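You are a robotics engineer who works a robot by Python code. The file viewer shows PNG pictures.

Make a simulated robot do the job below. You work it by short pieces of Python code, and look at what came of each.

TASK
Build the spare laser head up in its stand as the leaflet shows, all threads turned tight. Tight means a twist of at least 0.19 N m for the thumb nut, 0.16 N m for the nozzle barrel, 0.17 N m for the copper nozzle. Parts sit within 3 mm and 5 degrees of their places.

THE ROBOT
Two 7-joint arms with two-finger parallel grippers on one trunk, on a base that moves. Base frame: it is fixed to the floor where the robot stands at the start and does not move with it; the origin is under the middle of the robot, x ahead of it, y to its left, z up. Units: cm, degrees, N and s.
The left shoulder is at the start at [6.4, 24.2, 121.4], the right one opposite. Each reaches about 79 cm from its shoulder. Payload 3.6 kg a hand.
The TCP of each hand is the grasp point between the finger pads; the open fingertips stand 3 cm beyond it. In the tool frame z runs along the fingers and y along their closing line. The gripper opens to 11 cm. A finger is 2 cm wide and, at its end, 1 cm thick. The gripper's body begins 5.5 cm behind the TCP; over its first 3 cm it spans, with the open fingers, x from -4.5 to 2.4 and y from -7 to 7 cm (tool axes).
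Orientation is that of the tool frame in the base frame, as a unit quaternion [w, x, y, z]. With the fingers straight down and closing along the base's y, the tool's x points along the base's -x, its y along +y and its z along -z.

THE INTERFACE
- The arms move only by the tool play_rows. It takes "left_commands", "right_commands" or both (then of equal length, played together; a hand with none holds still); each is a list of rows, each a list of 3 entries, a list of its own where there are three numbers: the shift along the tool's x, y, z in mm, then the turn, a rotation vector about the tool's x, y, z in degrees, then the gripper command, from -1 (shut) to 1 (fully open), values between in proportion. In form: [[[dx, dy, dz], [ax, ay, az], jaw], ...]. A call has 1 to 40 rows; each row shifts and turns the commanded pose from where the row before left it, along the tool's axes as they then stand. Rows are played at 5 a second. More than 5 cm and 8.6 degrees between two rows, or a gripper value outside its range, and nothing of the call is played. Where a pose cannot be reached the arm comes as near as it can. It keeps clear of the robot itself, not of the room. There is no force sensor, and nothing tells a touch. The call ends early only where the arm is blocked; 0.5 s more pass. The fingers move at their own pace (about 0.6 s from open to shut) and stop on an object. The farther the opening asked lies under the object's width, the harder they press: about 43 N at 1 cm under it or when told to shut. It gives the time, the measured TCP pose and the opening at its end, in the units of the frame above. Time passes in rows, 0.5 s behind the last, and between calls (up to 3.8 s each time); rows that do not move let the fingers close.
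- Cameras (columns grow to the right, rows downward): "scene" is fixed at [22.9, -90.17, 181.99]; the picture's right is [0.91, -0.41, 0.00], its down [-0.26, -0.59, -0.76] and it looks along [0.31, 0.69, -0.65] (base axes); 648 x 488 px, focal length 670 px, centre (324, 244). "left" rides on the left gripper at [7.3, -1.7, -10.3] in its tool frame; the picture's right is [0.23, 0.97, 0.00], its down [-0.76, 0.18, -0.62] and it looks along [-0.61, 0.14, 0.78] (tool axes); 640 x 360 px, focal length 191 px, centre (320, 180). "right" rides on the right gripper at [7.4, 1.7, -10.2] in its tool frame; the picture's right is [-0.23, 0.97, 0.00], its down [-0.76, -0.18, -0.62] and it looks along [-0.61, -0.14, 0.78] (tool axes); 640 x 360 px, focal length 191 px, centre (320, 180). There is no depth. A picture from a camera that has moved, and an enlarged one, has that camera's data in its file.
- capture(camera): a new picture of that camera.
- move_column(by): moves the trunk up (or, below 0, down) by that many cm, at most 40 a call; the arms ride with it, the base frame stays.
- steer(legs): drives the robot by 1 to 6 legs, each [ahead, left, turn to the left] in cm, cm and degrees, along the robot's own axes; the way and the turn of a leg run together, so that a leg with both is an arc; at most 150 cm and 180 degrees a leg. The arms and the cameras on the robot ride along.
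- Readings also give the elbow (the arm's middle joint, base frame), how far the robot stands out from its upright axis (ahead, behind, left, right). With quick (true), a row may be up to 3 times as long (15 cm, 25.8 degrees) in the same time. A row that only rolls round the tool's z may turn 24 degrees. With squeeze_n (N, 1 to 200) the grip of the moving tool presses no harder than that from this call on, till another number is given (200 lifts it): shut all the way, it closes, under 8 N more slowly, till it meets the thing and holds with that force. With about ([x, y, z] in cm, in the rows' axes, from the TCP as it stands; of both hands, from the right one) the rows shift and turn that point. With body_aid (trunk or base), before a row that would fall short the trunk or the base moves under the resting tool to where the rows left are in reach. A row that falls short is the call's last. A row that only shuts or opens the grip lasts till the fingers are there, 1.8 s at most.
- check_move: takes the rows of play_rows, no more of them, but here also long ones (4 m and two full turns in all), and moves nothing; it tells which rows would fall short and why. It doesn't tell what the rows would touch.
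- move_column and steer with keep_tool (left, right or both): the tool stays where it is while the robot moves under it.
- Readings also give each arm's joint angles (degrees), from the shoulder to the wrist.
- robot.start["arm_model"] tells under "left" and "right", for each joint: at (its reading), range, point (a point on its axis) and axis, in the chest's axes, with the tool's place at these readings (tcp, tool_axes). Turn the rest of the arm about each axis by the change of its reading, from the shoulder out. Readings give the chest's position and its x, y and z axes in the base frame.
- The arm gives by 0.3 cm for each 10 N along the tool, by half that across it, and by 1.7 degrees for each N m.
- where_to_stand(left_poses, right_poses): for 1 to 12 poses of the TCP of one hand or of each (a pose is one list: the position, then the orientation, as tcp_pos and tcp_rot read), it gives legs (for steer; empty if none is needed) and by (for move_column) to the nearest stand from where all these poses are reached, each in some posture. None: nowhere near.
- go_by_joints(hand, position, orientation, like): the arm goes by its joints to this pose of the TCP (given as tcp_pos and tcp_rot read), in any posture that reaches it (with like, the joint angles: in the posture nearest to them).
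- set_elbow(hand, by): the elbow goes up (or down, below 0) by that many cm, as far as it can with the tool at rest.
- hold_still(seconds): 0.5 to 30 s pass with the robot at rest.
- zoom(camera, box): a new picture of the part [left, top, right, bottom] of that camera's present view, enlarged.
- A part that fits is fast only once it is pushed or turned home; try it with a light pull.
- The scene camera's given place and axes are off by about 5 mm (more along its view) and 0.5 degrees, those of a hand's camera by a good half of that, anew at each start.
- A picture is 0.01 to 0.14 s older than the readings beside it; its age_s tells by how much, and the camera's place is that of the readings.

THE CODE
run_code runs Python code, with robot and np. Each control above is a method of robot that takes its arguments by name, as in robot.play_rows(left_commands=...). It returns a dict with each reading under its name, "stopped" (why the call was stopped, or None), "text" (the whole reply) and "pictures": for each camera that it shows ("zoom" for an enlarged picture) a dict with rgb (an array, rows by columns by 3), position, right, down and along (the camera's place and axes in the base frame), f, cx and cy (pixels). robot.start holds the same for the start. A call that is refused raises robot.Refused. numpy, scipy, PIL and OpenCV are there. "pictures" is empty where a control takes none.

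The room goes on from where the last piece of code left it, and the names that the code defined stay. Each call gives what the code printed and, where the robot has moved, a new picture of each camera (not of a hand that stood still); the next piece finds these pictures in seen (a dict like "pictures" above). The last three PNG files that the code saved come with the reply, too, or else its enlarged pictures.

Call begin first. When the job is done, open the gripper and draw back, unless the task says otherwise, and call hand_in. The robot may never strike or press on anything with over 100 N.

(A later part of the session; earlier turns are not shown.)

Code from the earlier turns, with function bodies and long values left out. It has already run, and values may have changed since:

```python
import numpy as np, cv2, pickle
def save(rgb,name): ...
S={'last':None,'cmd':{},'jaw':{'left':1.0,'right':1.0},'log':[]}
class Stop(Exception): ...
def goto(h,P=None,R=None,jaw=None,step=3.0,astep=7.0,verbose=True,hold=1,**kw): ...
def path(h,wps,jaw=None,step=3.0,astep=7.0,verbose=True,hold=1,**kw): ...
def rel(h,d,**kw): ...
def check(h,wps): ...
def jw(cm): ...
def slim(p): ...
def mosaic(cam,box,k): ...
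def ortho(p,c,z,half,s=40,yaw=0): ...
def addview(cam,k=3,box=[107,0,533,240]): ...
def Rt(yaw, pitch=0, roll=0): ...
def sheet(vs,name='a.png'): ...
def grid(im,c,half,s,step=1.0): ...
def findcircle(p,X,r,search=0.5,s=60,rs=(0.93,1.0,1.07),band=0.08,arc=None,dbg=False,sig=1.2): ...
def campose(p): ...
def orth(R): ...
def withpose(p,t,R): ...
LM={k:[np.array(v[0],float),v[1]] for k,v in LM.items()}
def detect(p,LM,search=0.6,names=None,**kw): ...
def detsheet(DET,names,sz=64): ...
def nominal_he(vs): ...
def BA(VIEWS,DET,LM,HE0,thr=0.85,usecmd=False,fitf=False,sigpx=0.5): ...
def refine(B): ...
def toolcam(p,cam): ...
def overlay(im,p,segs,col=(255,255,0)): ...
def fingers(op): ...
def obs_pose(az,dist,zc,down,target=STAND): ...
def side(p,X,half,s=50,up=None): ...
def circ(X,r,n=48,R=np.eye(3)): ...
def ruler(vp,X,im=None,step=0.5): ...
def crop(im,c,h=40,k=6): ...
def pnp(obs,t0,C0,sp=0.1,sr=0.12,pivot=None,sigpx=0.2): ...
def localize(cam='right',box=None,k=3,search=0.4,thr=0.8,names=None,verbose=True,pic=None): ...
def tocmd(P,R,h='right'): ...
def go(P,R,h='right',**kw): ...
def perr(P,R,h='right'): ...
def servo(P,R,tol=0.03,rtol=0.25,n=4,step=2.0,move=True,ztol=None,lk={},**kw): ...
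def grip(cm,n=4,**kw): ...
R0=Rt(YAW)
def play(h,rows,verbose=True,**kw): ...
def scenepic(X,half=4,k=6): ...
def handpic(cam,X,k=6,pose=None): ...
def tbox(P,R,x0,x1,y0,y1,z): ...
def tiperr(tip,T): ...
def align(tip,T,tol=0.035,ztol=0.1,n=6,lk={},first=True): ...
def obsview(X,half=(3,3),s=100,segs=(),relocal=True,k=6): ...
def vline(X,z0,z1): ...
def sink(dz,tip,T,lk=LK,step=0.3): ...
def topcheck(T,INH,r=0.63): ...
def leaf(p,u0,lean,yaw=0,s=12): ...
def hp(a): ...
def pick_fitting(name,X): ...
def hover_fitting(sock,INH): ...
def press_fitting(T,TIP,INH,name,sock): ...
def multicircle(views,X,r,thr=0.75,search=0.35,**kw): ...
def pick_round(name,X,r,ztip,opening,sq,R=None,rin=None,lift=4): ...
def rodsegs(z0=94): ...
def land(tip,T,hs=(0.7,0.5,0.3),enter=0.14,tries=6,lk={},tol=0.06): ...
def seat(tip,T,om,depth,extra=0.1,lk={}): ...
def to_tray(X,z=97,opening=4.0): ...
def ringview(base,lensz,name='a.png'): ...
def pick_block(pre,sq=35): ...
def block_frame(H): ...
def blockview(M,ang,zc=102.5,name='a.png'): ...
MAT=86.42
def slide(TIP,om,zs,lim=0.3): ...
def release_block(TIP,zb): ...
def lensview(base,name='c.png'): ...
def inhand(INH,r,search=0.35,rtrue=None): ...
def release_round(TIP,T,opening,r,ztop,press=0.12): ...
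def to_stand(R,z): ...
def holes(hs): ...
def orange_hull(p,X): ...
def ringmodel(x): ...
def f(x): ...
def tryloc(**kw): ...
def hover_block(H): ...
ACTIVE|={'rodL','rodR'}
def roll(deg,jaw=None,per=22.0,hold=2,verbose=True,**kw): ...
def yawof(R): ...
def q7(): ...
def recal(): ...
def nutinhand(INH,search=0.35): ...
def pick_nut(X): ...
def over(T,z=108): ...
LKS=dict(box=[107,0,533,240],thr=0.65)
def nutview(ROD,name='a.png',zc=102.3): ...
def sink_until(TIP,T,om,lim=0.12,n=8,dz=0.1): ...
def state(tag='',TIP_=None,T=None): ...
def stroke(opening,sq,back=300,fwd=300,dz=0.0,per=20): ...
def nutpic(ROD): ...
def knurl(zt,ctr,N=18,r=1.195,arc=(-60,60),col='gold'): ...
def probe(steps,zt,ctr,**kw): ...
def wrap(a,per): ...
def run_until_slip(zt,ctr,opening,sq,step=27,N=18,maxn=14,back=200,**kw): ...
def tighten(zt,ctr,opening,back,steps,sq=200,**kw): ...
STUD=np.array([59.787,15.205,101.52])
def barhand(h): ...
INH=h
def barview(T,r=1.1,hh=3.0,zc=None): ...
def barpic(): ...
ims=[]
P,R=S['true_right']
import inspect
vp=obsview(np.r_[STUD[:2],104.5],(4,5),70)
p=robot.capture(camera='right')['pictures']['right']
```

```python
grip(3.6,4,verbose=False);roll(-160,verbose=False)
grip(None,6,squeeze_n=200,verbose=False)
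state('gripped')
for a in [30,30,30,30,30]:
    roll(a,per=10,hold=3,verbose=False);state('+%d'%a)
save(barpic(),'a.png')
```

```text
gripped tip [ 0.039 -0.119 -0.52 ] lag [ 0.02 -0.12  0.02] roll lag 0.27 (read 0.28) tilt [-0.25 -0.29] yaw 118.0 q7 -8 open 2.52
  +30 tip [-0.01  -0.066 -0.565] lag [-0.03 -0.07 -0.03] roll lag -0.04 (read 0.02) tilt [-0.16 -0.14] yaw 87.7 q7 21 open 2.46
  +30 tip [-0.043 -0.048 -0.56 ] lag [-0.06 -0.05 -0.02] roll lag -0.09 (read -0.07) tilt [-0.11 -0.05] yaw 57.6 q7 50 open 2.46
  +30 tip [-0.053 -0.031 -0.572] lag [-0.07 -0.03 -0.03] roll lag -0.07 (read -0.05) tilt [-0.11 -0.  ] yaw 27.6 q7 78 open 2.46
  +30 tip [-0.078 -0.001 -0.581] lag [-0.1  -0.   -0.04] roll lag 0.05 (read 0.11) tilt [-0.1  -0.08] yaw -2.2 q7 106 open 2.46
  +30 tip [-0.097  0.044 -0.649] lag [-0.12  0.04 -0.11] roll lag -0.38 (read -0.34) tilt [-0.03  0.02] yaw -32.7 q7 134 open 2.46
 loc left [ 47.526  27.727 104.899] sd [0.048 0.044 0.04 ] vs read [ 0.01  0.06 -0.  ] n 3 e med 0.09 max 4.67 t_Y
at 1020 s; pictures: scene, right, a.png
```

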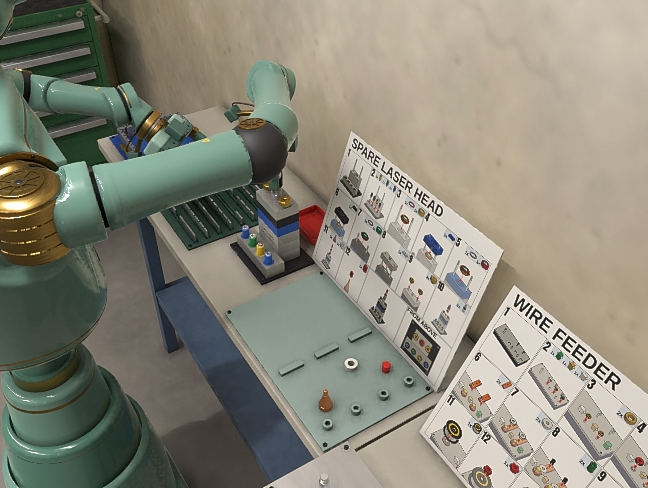

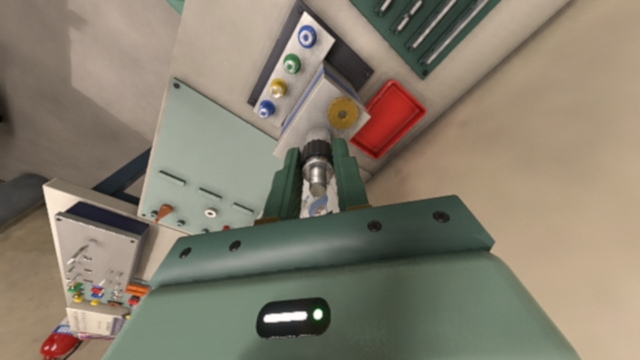

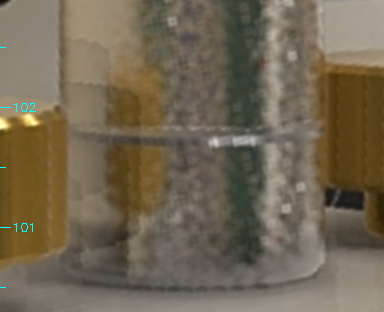

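```python
grip(3.6,4,verbose=False);roll(-155,verbose=False)
grip(None,6,squeeze_n=200,verbose=False)
state('gripped')
for a in [20]*8:
    roll(a,per=7,hold=3,verbose=False);state('+%d'%a)
save(barpic(),'a.png')
```

```text
gripped tip [-0.008 -0.011 -0.53 ] lag [-0.03 -0.01  0.01] roll lag 0.03 (read 0.06) tilt [-0.18 -0.17] yaw 122.7 q7 -12 open 2.57
  +20 tip [-0.031 -0.009 -0.495] lag [-0.05 -0.01  0.05] roll lag 0.10 (read 0.11) tilt [-0.14 -0.21] yaw 102.8 q7 6 open 2.57
  +20 tip [-0.009 -0.016 -0.548] lag [-0.03 -0.02 -0.01] roll lag 0.45 (read 0.48) tilt [-0.18 -0.34] yaw 83.2 q7 25 open 2.53
  +20 tip [-0.027 -0.066 -0.51 ] lag [-0.05 -0.07  0.03] roll lag 1.29 (read 1.30) tilt [-0.1  -0.22] yaw 64.0 q7 44 open 2.50
  +20 tip [-0.072 -0.074 -0.513] lag [-0.09 -0.07  0.03] roll lag 0.15 (read 0.11) tilt [-0.08 -0.05] yaw 42.9 q7 63 open 2.55
  +20 tip [ 0.03   0.008 -0.515] lag [0.01 0.01 0.02] roll lag 0.97 (read 1.06) tilt [-0.08  0.22] yaw 23.7 q7 81 open 2.57
  +20 tip [-0.061 -0.028 -0.496] lag [-0.08 -0.03  0.04] roll lag -0.18 (read -0.19) tilt [-0.13  0.25] yaw 2.5 q7 101 open 2.50
  +20 tip [ 0.033 -0.024 -0.512] lag [ 0.01 -0.02  0.03] roll lag 0.46 (read 0.49) tilt [-0.03  0.14] yaw -16.8 q7 119 open 2.57
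  +20 tip [ 0.066 -0.066 -0.512] lag [ 0.05 -0.07  0.03] roll lag 0.07 (read 0.09) tilt [-0.13  0.42] yaw -37.2 q7 138 open 2.47
 loc left [ 47.563  27.734 104.874] sd [0.048 0.044 0.04 ] vs read [ 0.02  0.07 -0.02] n 3 e med 0.14 max 4.58 t_Y
at 1036 s; pictures: scene, right, a.png
```

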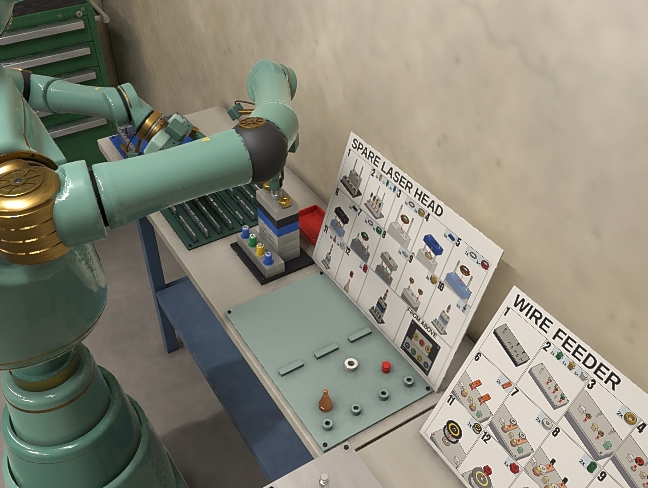

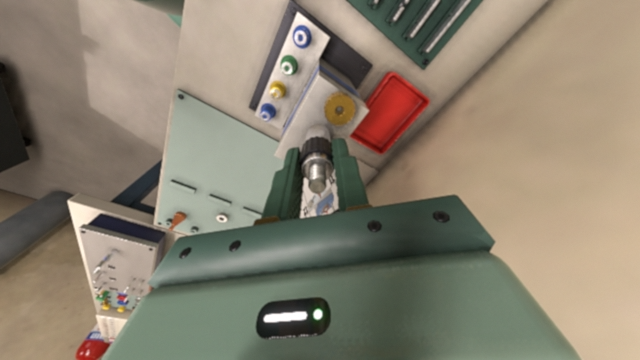

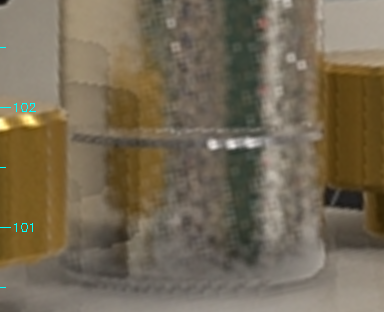

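```python
grip(3.6,4,verbose=False);roll(-130,verbose=False)
grip(None,6,squeeze_n=200,verbose=False)
ims=[]
for a in [0]+[5]*11:
    if a: roll(a,per=5,hold=2,verbose=False)
    P,R=state('+%d'%a)
    if len(ims)<12:
        ims.append(obsview(np.r_[STUD[:2],105.3],(1.7,1.7),70,relocal=False)['im'])
ims=[np.asarray(i) for i in ims]
M=np.vstack([np.hstack(ims[i:i+4]) for i in (0,4,8)])
save(np.clip((M/255.)**0.5*255,0,255).astype(np.uint8),'a.png')
```

```text
  +0 tip [-0.047 -0.056 -0.443] lag [-0.07 -0.06  0.1 ] roll lag 0.38 (read 0.45) tilt [-0.19 -0.2 ] yaw 93.1 q7 16 open 2.56
  +5 tip [-0.02  -0.104 -0.473] lag [-0.04 -0.1   0.07] roll lag 0.72 (read 0.67) tilt [-0.19 -0.36] yaw 88.4 q7 20 open 2.55
  +5 tip [-0.019 -0.026 -0.467] lag [-0.04 -0.03  0.07] roll lag 0.40 (read 0.48) tilt [-0.11 -0.11] yaw 83.1 q7 25 open 2.55
  +5 tip [-0.022 -0.031 -0.473] lag [-0.04 -0.03  0.07] roll lag 0.47 (read 0.52) tilt [-0.05 -0.2 ] yaw 78.2 q7 30 open 2.55
  +5 tip [ 0.005  0.014 -0.473] lag [-0.01  0.01  0.07] roll lag -0.05 (read -0.02) tilt [-0.13 -0.07] yaw 72.7 q7 35 open 2.49
  +5 tip [ 0.006  0.004 -0.489] lag [-0.01  0.    0.05] roll lag 0.95 (read 0.94) tilt [-0.06 -0.15] yaw 68.7 q7 39 open 2.49
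  +5 tip [-0.025 -0.028 -0.472] lag [-0.04 -0.03  0.07] roll lag 1.36 (read 1.46) tilt [ 0.01 -0.09] yaw 64.1 q7 43 open 2.51
  +5 tip [-0.002  0.012 -0.486] lag [-0.02  0.01  0.05] roll lag 0.68 (read 0.70) tilt [ 0.01 -0.09] yaw 58.4 q7 48 open 2.56
  +5 tip [-0.056 -0.044 -0.476] lag [-0.08 -0.04  0.06] roll lag 0.54 (read 0.52) tilt [ 0.1  -0.04] yaw 53.2 q7 53 open 2.56
  +5 tip [-0.008  0.009 -0.468] lag [-0.03  0.01  0.07] roll lag 0.65 (read 0.70) tilt [0.05 0.05] yaw 48.4 q7 58 open 2.56
  +5 tip [-0.052 -0.048 -0.483] lag [-0.07 -0.05  0.06] roll lag 0.26 (read 0.36) tilt [-0.05  0.01] yaw 43.0 q7 63 open 2.57
  +5 tip [-0.017 -0.043 -0.489] lag [-0.04 -0.04  0.05] roll lag 0.17 (read 0.21) tilt [-0.18  0.09] yaw 37.9 q7 68 open 2.54
at 1048 s; pictures: scene, right, a.png
```

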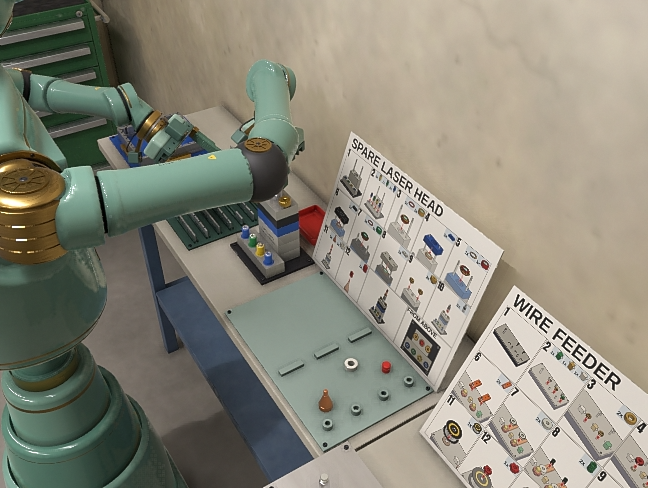

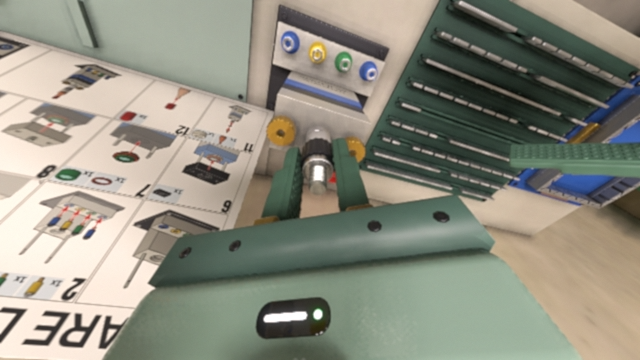

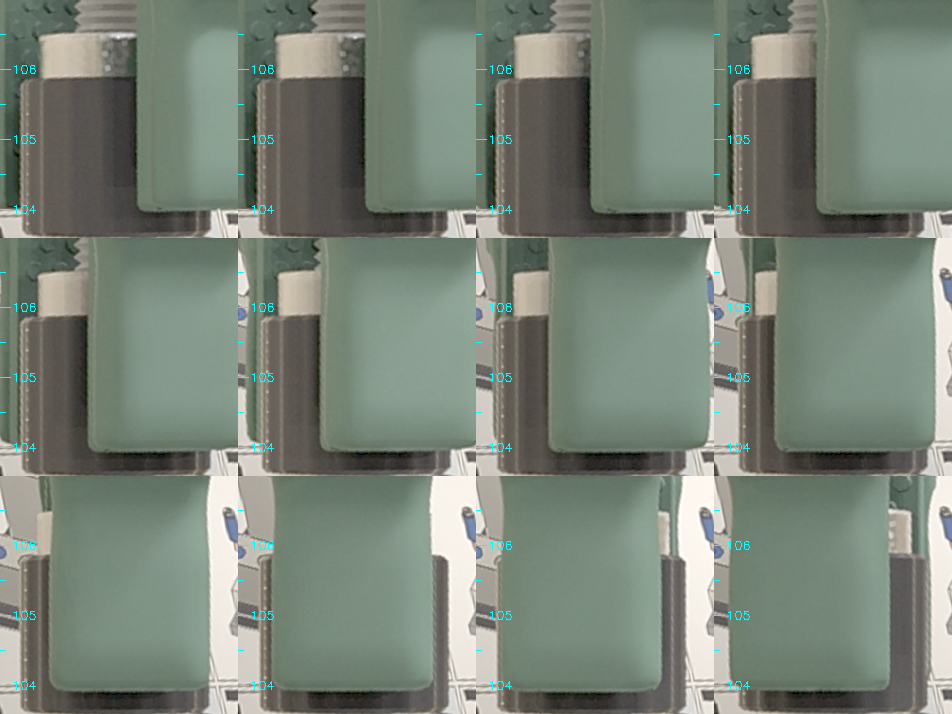

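```python
grip(4.4,4,verbose=False)
P,R=S['cmd']['right']
goto('right',P+[0,0,9],R,verbose=False)
goto('right',np.r_[STUD[:2],117],R0)
P,R=localize(**LKS)
vp=obsview(np.r_[STUD[:2],105],(4,5),70)
save(vp['im'],'a.png')
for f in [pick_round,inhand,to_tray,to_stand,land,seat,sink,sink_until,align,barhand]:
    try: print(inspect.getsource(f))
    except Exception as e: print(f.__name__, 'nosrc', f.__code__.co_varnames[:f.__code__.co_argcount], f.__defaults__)
```

```text
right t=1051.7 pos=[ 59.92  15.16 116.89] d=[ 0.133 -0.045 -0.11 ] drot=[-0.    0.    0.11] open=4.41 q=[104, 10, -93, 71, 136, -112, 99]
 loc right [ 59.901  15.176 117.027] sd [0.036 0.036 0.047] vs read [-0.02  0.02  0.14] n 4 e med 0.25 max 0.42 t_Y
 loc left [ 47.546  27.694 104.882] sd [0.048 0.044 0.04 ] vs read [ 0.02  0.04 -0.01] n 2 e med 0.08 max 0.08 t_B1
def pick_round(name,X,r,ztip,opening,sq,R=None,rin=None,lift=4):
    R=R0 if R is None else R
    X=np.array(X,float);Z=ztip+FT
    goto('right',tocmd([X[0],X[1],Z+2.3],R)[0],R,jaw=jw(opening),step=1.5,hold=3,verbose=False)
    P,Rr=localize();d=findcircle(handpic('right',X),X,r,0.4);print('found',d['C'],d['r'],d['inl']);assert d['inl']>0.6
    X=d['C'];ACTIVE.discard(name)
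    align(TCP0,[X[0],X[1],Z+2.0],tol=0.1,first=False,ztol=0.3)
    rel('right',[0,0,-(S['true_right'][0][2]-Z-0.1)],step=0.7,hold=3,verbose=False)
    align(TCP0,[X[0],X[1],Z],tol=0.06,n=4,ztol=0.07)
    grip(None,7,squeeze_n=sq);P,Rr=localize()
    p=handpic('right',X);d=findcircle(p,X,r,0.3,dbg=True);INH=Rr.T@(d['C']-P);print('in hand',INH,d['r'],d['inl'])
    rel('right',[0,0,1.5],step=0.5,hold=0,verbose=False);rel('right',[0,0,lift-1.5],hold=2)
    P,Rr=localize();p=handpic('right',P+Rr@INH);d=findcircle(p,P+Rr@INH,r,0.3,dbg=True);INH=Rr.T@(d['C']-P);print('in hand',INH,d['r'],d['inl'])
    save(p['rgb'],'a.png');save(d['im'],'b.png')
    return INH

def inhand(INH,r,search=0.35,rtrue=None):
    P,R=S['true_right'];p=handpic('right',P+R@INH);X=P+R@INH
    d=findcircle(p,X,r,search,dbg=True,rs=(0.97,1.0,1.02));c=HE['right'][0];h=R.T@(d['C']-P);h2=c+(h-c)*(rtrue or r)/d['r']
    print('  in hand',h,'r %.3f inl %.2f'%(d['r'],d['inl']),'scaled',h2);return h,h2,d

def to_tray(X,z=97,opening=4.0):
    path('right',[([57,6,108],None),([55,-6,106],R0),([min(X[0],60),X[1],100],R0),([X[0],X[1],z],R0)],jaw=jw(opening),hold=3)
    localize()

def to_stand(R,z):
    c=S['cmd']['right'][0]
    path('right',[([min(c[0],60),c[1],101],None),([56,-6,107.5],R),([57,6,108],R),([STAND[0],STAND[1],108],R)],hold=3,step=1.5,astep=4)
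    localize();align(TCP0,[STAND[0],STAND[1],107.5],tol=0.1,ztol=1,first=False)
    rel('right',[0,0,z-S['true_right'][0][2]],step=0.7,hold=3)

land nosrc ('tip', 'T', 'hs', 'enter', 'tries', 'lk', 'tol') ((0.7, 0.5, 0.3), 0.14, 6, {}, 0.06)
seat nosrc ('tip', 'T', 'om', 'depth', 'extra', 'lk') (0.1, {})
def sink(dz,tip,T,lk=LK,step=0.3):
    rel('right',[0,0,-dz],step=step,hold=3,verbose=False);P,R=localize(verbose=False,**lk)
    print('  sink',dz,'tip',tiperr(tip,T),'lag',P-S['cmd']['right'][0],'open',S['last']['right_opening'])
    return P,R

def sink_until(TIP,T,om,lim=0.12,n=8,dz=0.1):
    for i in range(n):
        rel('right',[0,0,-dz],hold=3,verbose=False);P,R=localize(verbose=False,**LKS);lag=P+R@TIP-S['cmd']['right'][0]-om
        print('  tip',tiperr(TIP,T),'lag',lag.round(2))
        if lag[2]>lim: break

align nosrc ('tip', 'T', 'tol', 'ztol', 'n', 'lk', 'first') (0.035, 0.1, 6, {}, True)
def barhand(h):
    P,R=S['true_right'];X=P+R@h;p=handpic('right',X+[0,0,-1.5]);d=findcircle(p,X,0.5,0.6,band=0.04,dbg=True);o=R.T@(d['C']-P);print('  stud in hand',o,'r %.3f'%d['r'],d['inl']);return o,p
at 1052 s; pictures: scene, right, a.png
```

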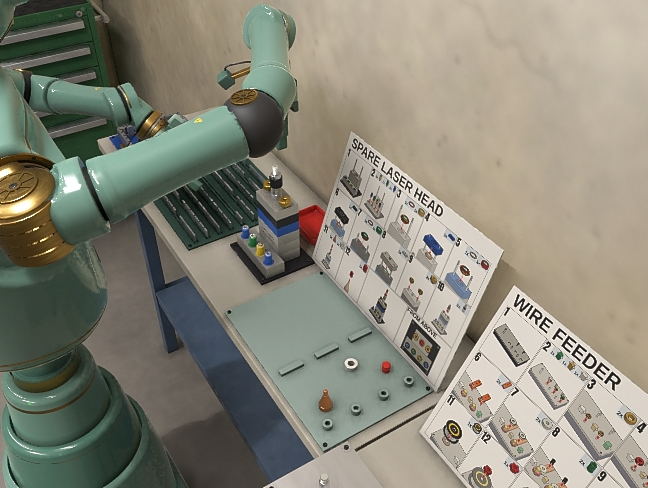

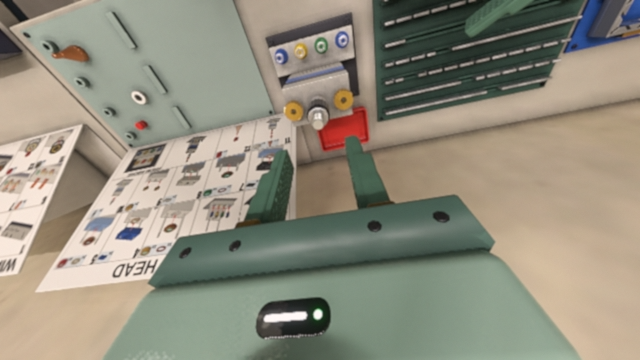

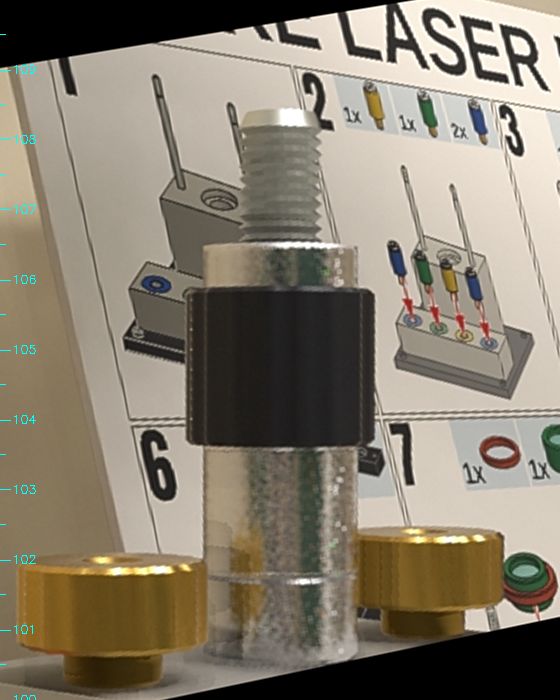

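```python
z=robot.zoom(camera='scene',box=[318,240,468,352])['pictures']['zoom'];save(z['rgb'],'a.png')
z=robot.zoom(camera='scene',box=[305,345,413,426])['pictures']['zoom'];save(z['rgb'],'b.png')
z=robot.zoom(camera='left',box=[200,0,520,180])['pictures']['zoom'];save(z['rgb'],'c.png')
print(S['pic_left']['position'] if 'position' in S['pic_left'] else S['pic_left'].keys())
for zc in (105,108,110,111): print(zc,obs_pose(42,30,zc,36)[0])
print({k:(v if not isinstance(v,dict) else {a:b for a,b in v.items()}) for k,v in LM.items() if k in ACTIVE})
```

```text
[ 37.358  34.384 104.667]
105 [ 47.593  27.637 104.852]
108 [ 47.593  27.637 107.852]
110 [ 47.593  27.637 109.852]
111 [ 47.593  27.637 110.852]
{'cer': [array([ 59.686, -20.747,  87.451]), 0.6350858161284331], 't_B2': [array([55.139,  9.331, 91.626]), 0.632], 't_Y': [array([54.67 , 12.709, 91.625]), 0.632], 't_G': [array([54.2  , 16.089, 91.625]), 0.632], 't_B1': [array([53.731, 19.469, 91.624]), 0.632], 'c_g': [array([ 50.457, -30.713,  87.494]), 0.4547811325502451], 'c_b1': [array([ 56.128, -29.92 ,  87.496]), 0.4585254657878862], 'c_b2': [array([ 61.901, -29.119,  87.498]), 0.4576055385334309], 'c_y': [array([ 67.39 , -28.36 ,  87.496]), 0.457]}
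at 1052 s; pictures: a.png, b.png, c.png
```

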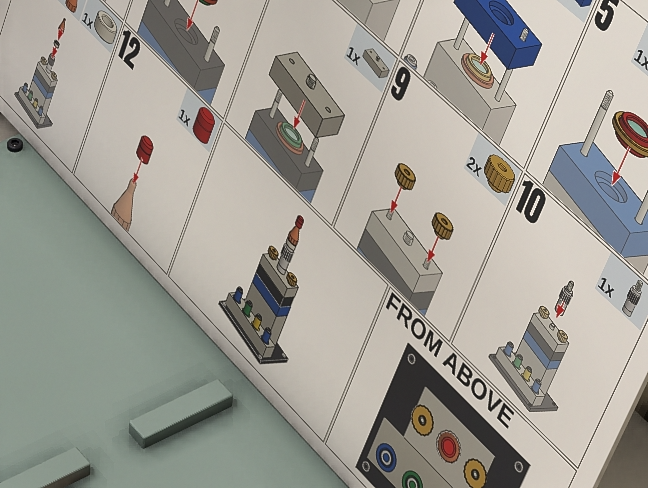

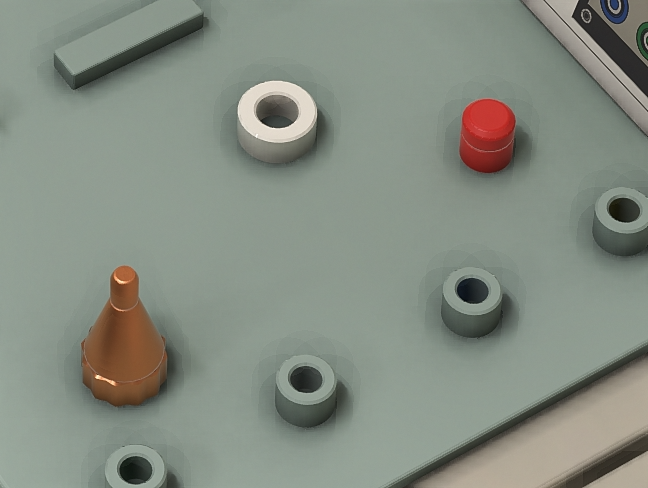

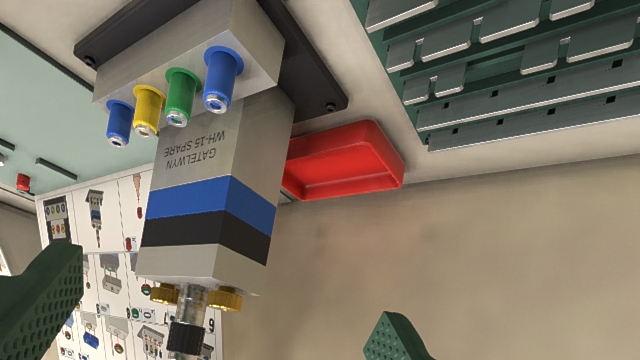

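```python
Pl,Rl=obs_pose(42,30,109.5,36)
goto('left',Pl,Rl,step=1.5,hold=3)
P,R=localize(**LKS)
X=np.r_[STUD[:2],108.34]
p=handpic('right',X);d=findcircle(p,X,0.5,0.3,band=0.04,dbg=True);print(d['C'],d['r'],d['inl']);save(d['im'],'b.png')
VS=[p]
vp=obsview(np.r_[STUD[:2],107.5],(2.5,3),130,[vline(STUD,104,110),circ(X,0.5),circ(np.r_[STUD[:2],106.4],1.1)])
save(vp['im'],'a.png')
```

```text
left t=1053.0 pos=[ 47.63  27.7  109.41] d=[0.037 0.063 0.058] drot=[ 0.02 -0.23 -0.04] open=11.01 q=[44, 53, -52, 134, 64, -62, 38]
 loc right [ 59.991  15.184 117.029] sd [0.036 0.036 0.047] vs read [0.06 0.03 0.14] n 4 e med 0.24 max 0.39 t_Y
[ 59.839  15.176 108.34 ] 0.5043422923990042 0.9861111111111112
 loc left [ 47.641  27.718 109.383] sd [0.047 0.042 0.048] vs read [ 0.01  0.02 -0.03] n 3 e med 0.16 max 4.92 t_Y
at 1053 s; pictures: scene, left, b.png, a.png
```

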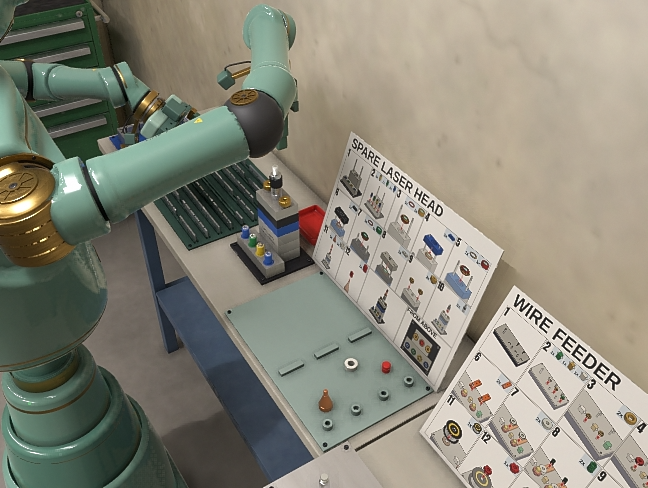

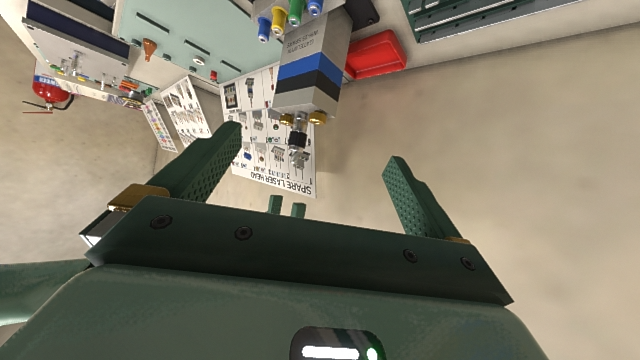

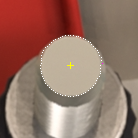

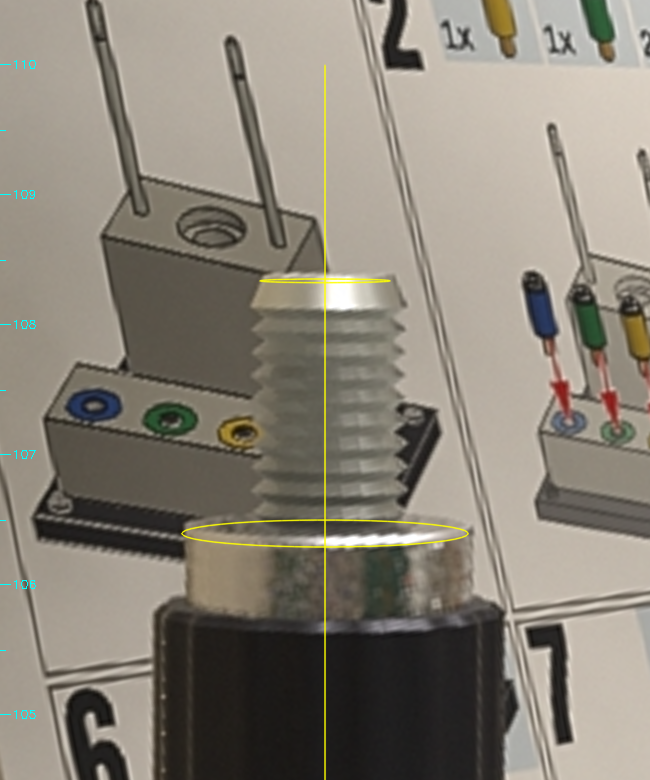

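```python
STOP=np.array([59.79,15.185,108.37])
def to_tray2(X,z=98,opening=4.0):
    path('right',[([57,5,117],R0),([55,-6,111],R0),([min(X[0],60),X[1],103],R0),([X[0],X[1],z],R0)],jaw=jw(opening),hold=3)
    localize()
to_tray2(LM['cer'][0],98,4.0)
p1=handpic('right',np.array([52.1,-26.7,88.5]),4);save(p1['rgb'],'a.png')
p2=handpic('right',np.array([64.9,-24.3,87.5]),6);save(p2['rgb'],'b.png')
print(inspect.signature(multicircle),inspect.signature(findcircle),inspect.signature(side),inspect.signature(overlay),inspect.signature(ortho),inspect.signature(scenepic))
```

```text
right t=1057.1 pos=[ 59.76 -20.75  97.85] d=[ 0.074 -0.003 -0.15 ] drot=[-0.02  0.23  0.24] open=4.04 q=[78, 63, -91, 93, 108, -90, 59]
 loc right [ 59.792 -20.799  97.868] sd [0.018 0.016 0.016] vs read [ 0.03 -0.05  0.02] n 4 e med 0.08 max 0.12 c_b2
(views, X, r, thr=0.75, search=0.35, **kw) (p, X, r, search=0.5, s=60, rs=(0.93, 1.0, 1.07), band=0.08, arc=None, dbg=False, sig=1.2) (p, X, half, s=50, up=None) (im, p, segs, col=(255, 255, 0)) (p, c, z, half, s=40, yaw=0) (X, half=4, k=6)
at 1057 s; pictures: scene, right, a.png, b.png
```

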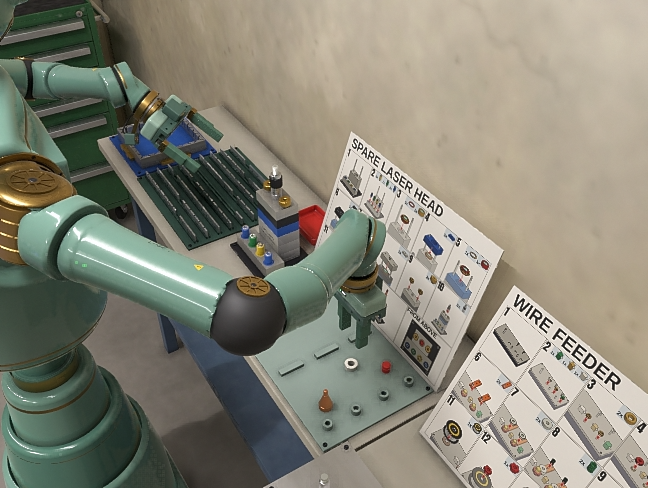

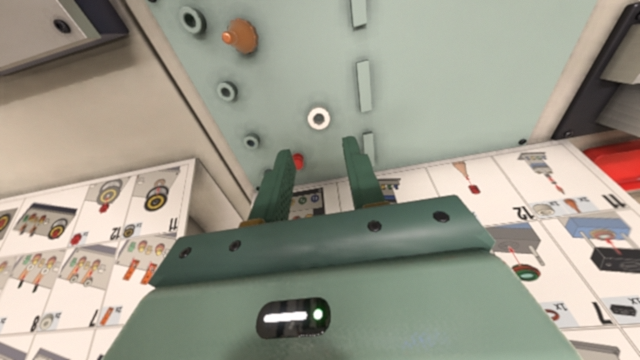

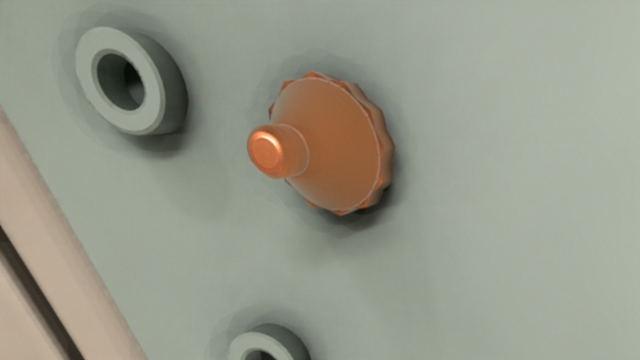

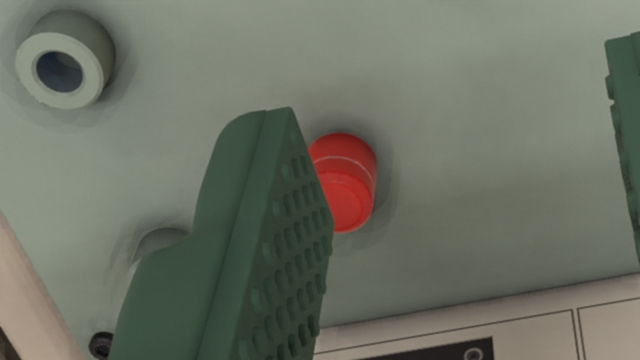

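```python
VN=[p1];VC=[]
INH=pick_round('cer',LM['cer'][0],0.635,MAT+0.13,3.8,20)
print(S['last']['right_opening'])
```

```text
loc right [ 59.767 -20.794  91.971] sd [0.011 0.007 0.013] vs read [0.03 0.01 0.  ] n 4 e med 0.07 max 0.14 c_b2
found [ 59.684 -20.749  87.451] 0.6443025315123385 1.0
  tip err [ 0.083 -0.045  0.276]
 loc right [ 59.67  -20.822  89.877] sd [0.012 0.014 0.021] vs read [-0.02  0.05 -0.05] n 2 e med 0.09 max 0.11 c_b2
  tip err [-0.014 -0.073  0.182]
  tip err [-0.005  0.07   0.048]
right t=1063.4 pos=[ 59.64 -20.64  89.84] d=[ 0.045 -0.019  0.071] drot=[-0.02  0.23  0.11] open=2.23 q=[68, 58, -92, 84, 100, -78, 53]
 loc right [ 59.682 -20.713  89.724] sd [0.012 0.014 0.022] vs read [ 0.04 -0.07 -0.12] n 2 e med 0.13 max 0.15 c_b2
in hand [-0.006 -0.006  2.273] 0.6444175998073823 0.9027777777777778
right t=1065.1 pos=[ 59.87 -20.62  93.76] d=[ 0.275  0.001 -0.009] drot=[-0.02  0.23  0.11] open=2.23 q=[72, 60, -91, 89, 104, -84, 56]
 loc right [ 59.843 -20.639  93.704] sd [0.013 0.011 0.016] vs read [-0.03 -0.02 -0.06] n 4 e med 0.07 max 0.10 c_y
in hand [-0.004 -0.009  2.273] 0.6445432345763163 0.7361111111111112
2.23
at 1065 s; pictures: scene, right, a.png, b.png
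```

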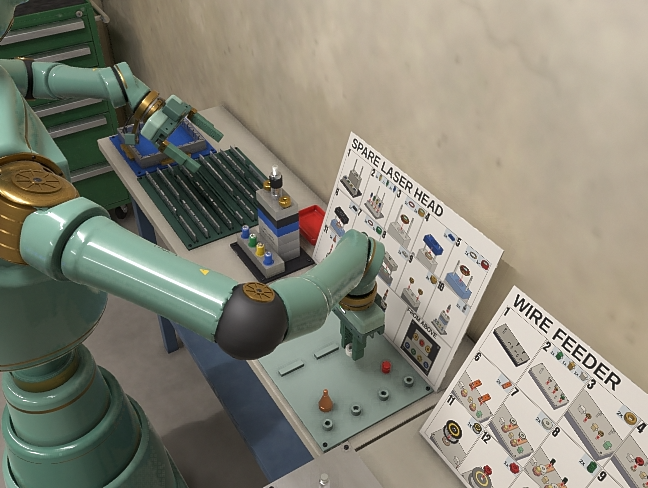

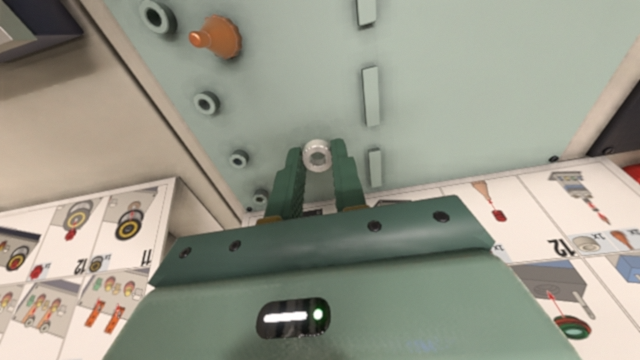

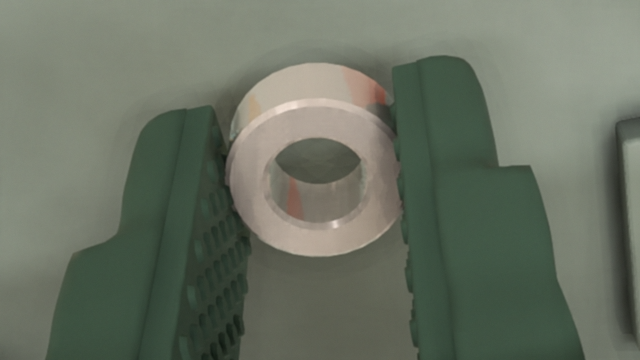

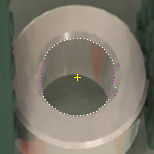

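```python
VN.append(handpic('right',np.array([52.1,-26.7,88.5]),4))
def to_stand2(z,zt=116):
    c=S['cmd']['right'][0]
    path('right',[([min(c[0],59),c[1],103],R0),([55,-6,zt-3],R0),([57,5,zt],R0),([STOP[0],STOP[1],zt],R0)],hold=3,step=1.5,astep=4)
    localize(**LKS)
    rel('right',[0,0,z-S['true_right'][0][2]],step=0.7,hold=3);localize(**LKS)
to_stand2(113.3)
TIP=INH+[0,0,1.03];ROD=STOP
print(tiperr(TIP,STOP))
def topview(T,r,hh,half=(2.4,2.6),zc=None,s=120):
    P,R=S['true_right'];X=P+R@TIP
    return obsview(np.r_[T[:2],zc or T[2]+0.6],half,s,[vline(T,T[2]-0.9,T[2]),[X,X-R[:,2]*hh],circ(X,r),circ(X-R[:,2]*hh,r)])['im']
save(topview(STOP,1.175,1.03),'a.png')
h,h2,d=inhand(INH,0.644)
p=handpic('right',STOP+[0,0,1.0]);save(p['rgb'],'b.png')
d=findcircle(p,STOP,0.5,0.3,band=0.04,dbg=True);print(d['C'],d['r'],d['inl'])
```

```text
right t=1073.0 pos=[ 59.98  15.16 116.16] d=[ 0.19  -0.025  0.16 ] drot=[-0.02  0.23  0.11] open=2.23 q=[102, 10, -92, 71, 135, -112, 99]
 loc right [ 59.886  15.227 116.219] sd [0.035 0.035 0.043] vs read [-0.09  0.07  0.06] n 4 e med 0.20 max 0.35 t_Y
right t=1074.7 pos=[ 59.94  15.17 113.18] d=[ 0.15  -0.015  0.099] drot=[-0.02  0.23  0.11] open=2.23 q=[99, 11, -93, 72, 131, -109, 98]
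 loc right [ 59.9    15.198 113.284] sd [0.031 0.032 0.04 ] vs read [-0.04  0.03  0.1 ] n 4 e med 0.26 max 0.44 t_Y
[0.1   0.004 1.611]
 loc left [ 47.669  27.735 109.34 ] sd [0.047 0.043 0.048] vs read [ 0.04  0.04 -0.05] n 2 e med 0.10 max 0.11 t_G
  in hand [-0.001 -0.012  2.273] r 0.646 inl 0.85 scaled [ 0.025 -0.005  2.23 ]
[ 59.622  15.196 108.37 ] 0.5567070453862328 0.7638888888888888
at 1075 s; pictures: scene, right, a.png, b.png
```

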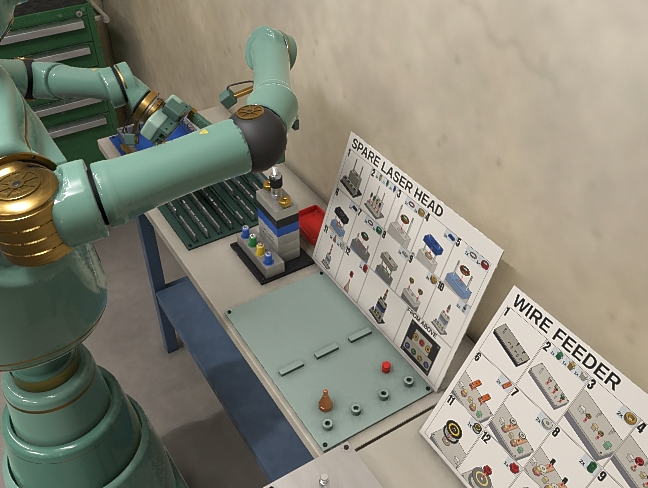

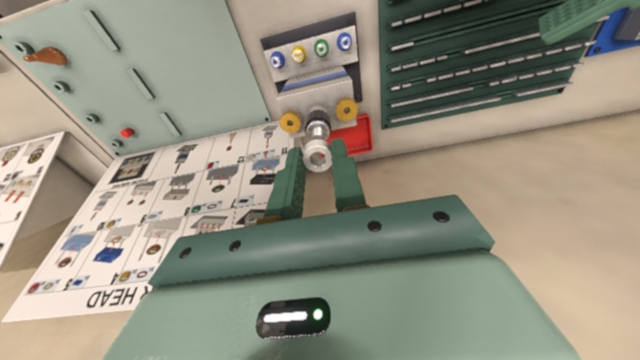

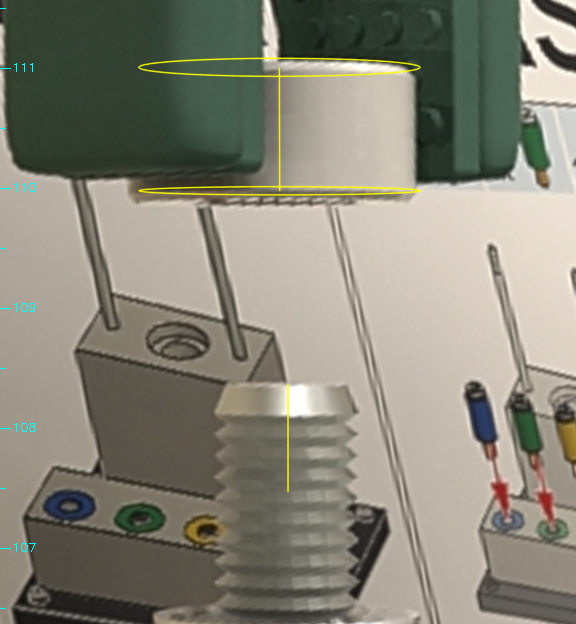

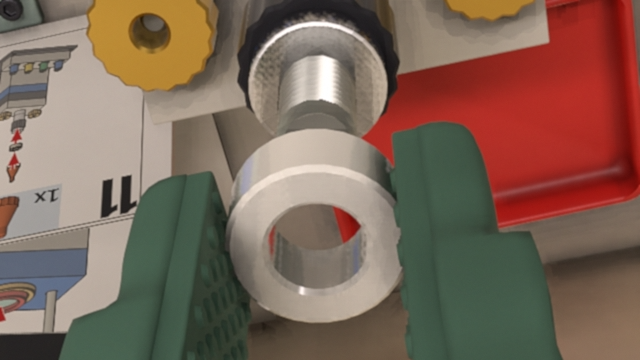

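```python
TIP=INH+[0,0,1.12]
T=STOP+[-0.05,-0.01,0]
align(TIP,T+[0,0,0.9],tol=0.05,ztol=0.2,lk=LKS,first=False)
align(TIP,T+[0,0,0.3],tol=0.04,ztol=0.1,lk=LKS,first=False)
save(topview(STOP,1.175,1.12),'a.png')
p=handpic('right',STOP+[0,0,0.0])
P,R=S['true_right']
im=overlay(p['rgb'].copy(),p,[circ(np.r_[STOP[:2],106.4],1.1),circ(np.r_[STOP[:2],105.85],1.35),circ(P+R@INH,0.644)])
save(im,'b.png')
```

```text
tip err [0.15  0.014 0.621]
  tip err [ 0.035 -0.033 -0.072]
  tip err [ 0.035 -0.033  0.528]
  tip err [-0.052  0.094  0.028]
  tip err [-0.026  0.013 -0.093]
 loc left [ 47.667  27.742 109.345] sd [0.047 0.043 0.048] vs read [ 0.04  0.04 -0.04] n 3 e med 0.17 max 4.93 t_Y
at 1077 s; pictures: scene, right, a.png, b.png
```

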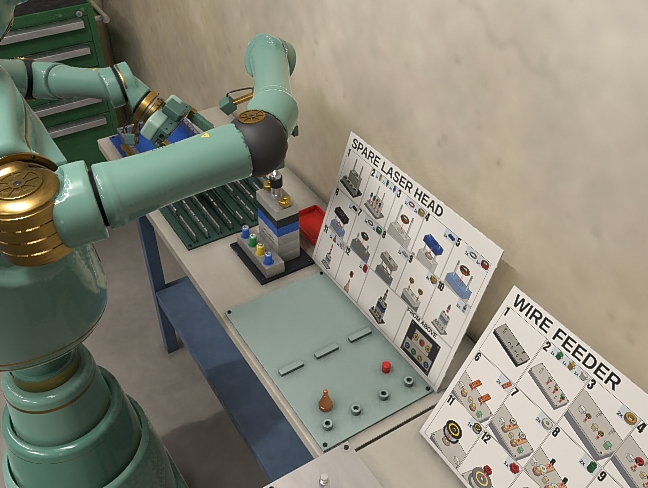

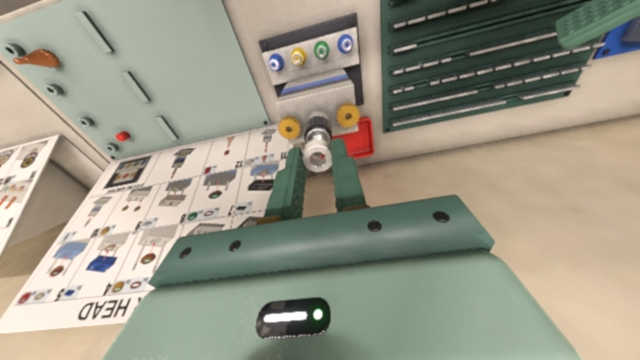

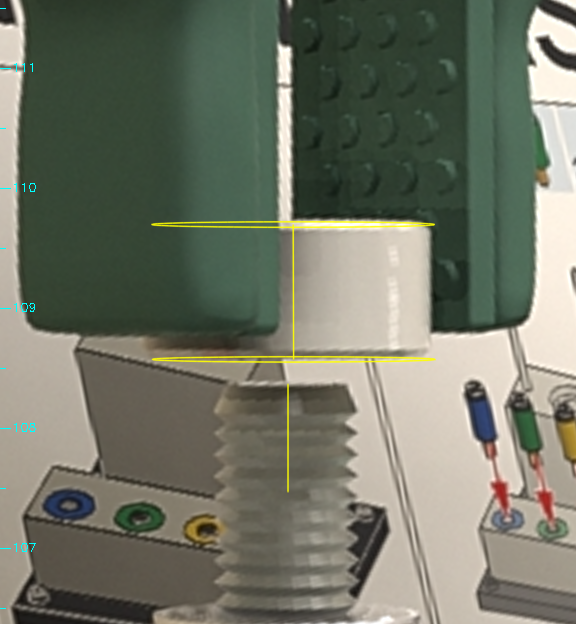

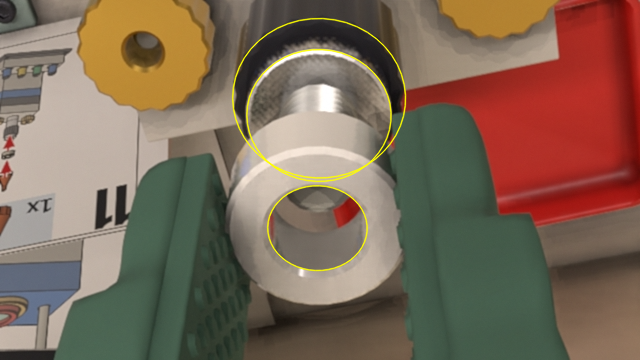

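```python
P,R=localize(verbose=False,**LKS);om=P+R@TIP-S['cmd']['right'][0];print(om)
ROD=T.copy()
sink_until(TIP,T,om,lim=0.15,n=5,dz=0.15)
save(topview(STOP,1.175,1.12,zc=108),'a.png')
```

```text
[ 0.057  0.078 -3.325]
  tip [0.025 0.041 0.036] lag [ 0.05  0.03 -0.02]
  tip [-0.061 -0.007 -0.005] lag [-0.04 -0.02  0.09]
  tip [ 0.026  0.014 -0.222] lag [0.05 0.   0.02]
  tip [ 0.033 -0.055 -0.28 ] lag [ 0.06 -0.07  0.11]
  tip [ 0.066 -0.008 -0.41 ] lag [ 0.09 -0.02  0.13]
 loc left [ 47.644  27.753 109.371] sd [0.047 0.043 0.048] vs read [ 0.02  0.06 -0.03] n 3 e med 0.27 max 4.77 t_Y
at 1082 s; pictures: scene, right, a.png
```

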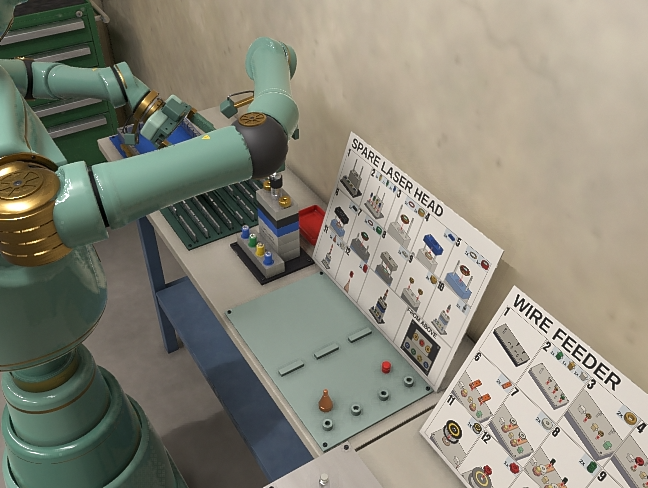

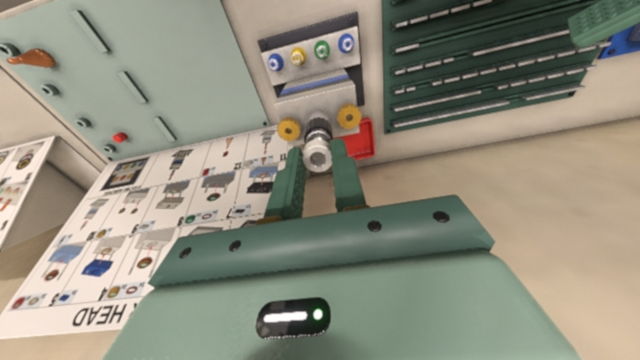

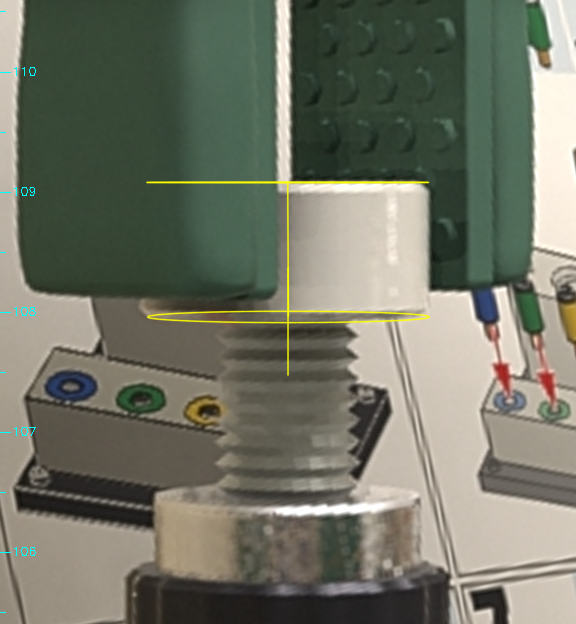

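```python
om=om+[0,0,0.07]
sink_until(TIP,T,om,lim=0.2,n=6,dz=0.22)
save(topview(STOP,1.175,1.12,zc=107.5),'a.png')
```

```text
tip [ 0.023  0.004 -0.693] lag [ 0.05 -0.01 -0.  ]
  tip [-0.013  0.069 -0.875] lag [0.01 0.06 0.04]
  tip [ 0.044  0.088 -1.009] lag [0.07 0.07 0.12]
  tip [ 0.069  0.029 -1.277] lag [0.1  0.02 0.07]
  tip [ 0.037  0.074 -1.519] lag [0.06 0.06 0.05]
  tip [ 0.041 -0.007 -1.687] lag [ 0.07 -0.02  0.1 ]
 loc left [ 47.65   27.706 109.352] sd [0.047 0.043 0.048] vs read [ 0.02  0.02 -0.04] n 3 e med 0.14 max 4.95 t_Y
at 1087 s; pictures: scene, right, a.png
```

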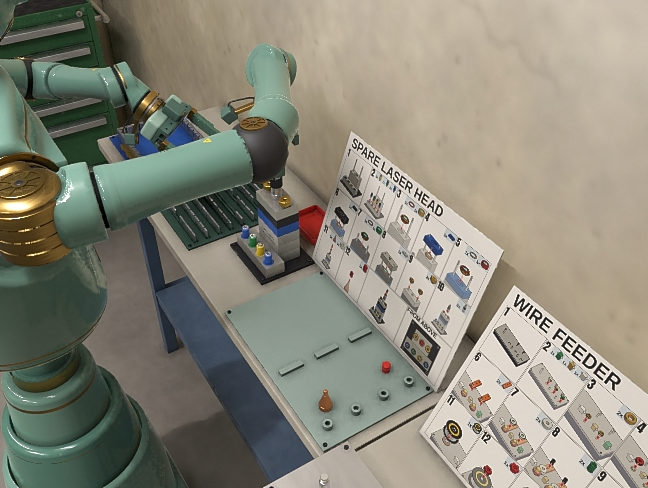

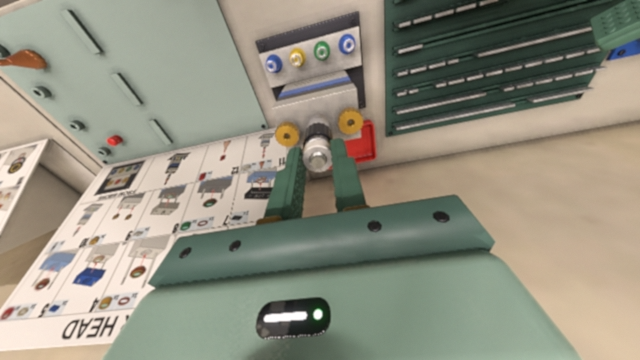

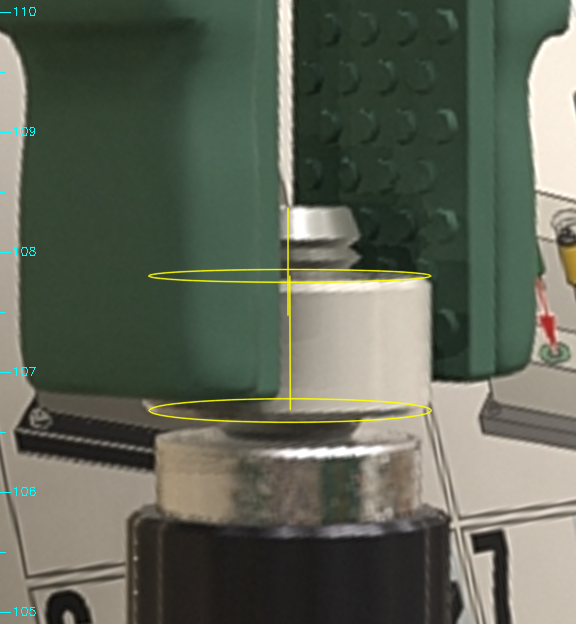

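```python
sink_until(TIP,T,om,lim=0.2,n=4,dz=0.13)
a=topview(STOP,1.175,1.12,zc=107.5)
grip(3.6,4,verbose=False)
P,R=S['cmd']['right'];goto('right',P+[0,0,7],R,step=1.0,hold=2)
localize(**LKS)
b=obsview(np.r_[STOP[:2],107.5],(2.4,2.6),120)['im']
save(np.hstack([a,b]),'a.png')
p=handpic('right',STOP);save(p['rgb'],'b.png')
```

```text
tip [-0.008  0.054 -1.86 ] lag [0.02 0.04 0.06]
  tip [ 0.028 -0.007 -1.931] lag [ 0.05 -0.02  0.12]
  tip [ 0.026 -0.008 -1.928] lag [ 0.05 -0.02  0.25]
 loc left [ 47.626  27.682 109.509] sd [0.05  0.054 0.05 ] vs read [0.05 0.   0.1 ] n 3 e med 1.23 max 5.71 t_B1
right t=1093.1 pos=[ 59.95  14.98 116.54] d=[ 0.293 -0.13   0.096] drot=[-0.02  0.34  0.24] open=3.66 q=[103, 11, -93, 71, 136, -112, 99]
 loc right [ 59.855  15.126 116.636] sd [0.035 0.036 0.044] vs read [-0.09  0.15  0.1 ] n 4 e med 0.19 max 0.47 t_Y
 loc left [ 47.648  27.773 109.367] sd [0.047 0.043 0.048] vs read [ 0.02  0.07 -0.02] n 3 e med 0.19 max 4.91 t_Y
at 1093 s; pictures: scene, right, a.png, b.png
```

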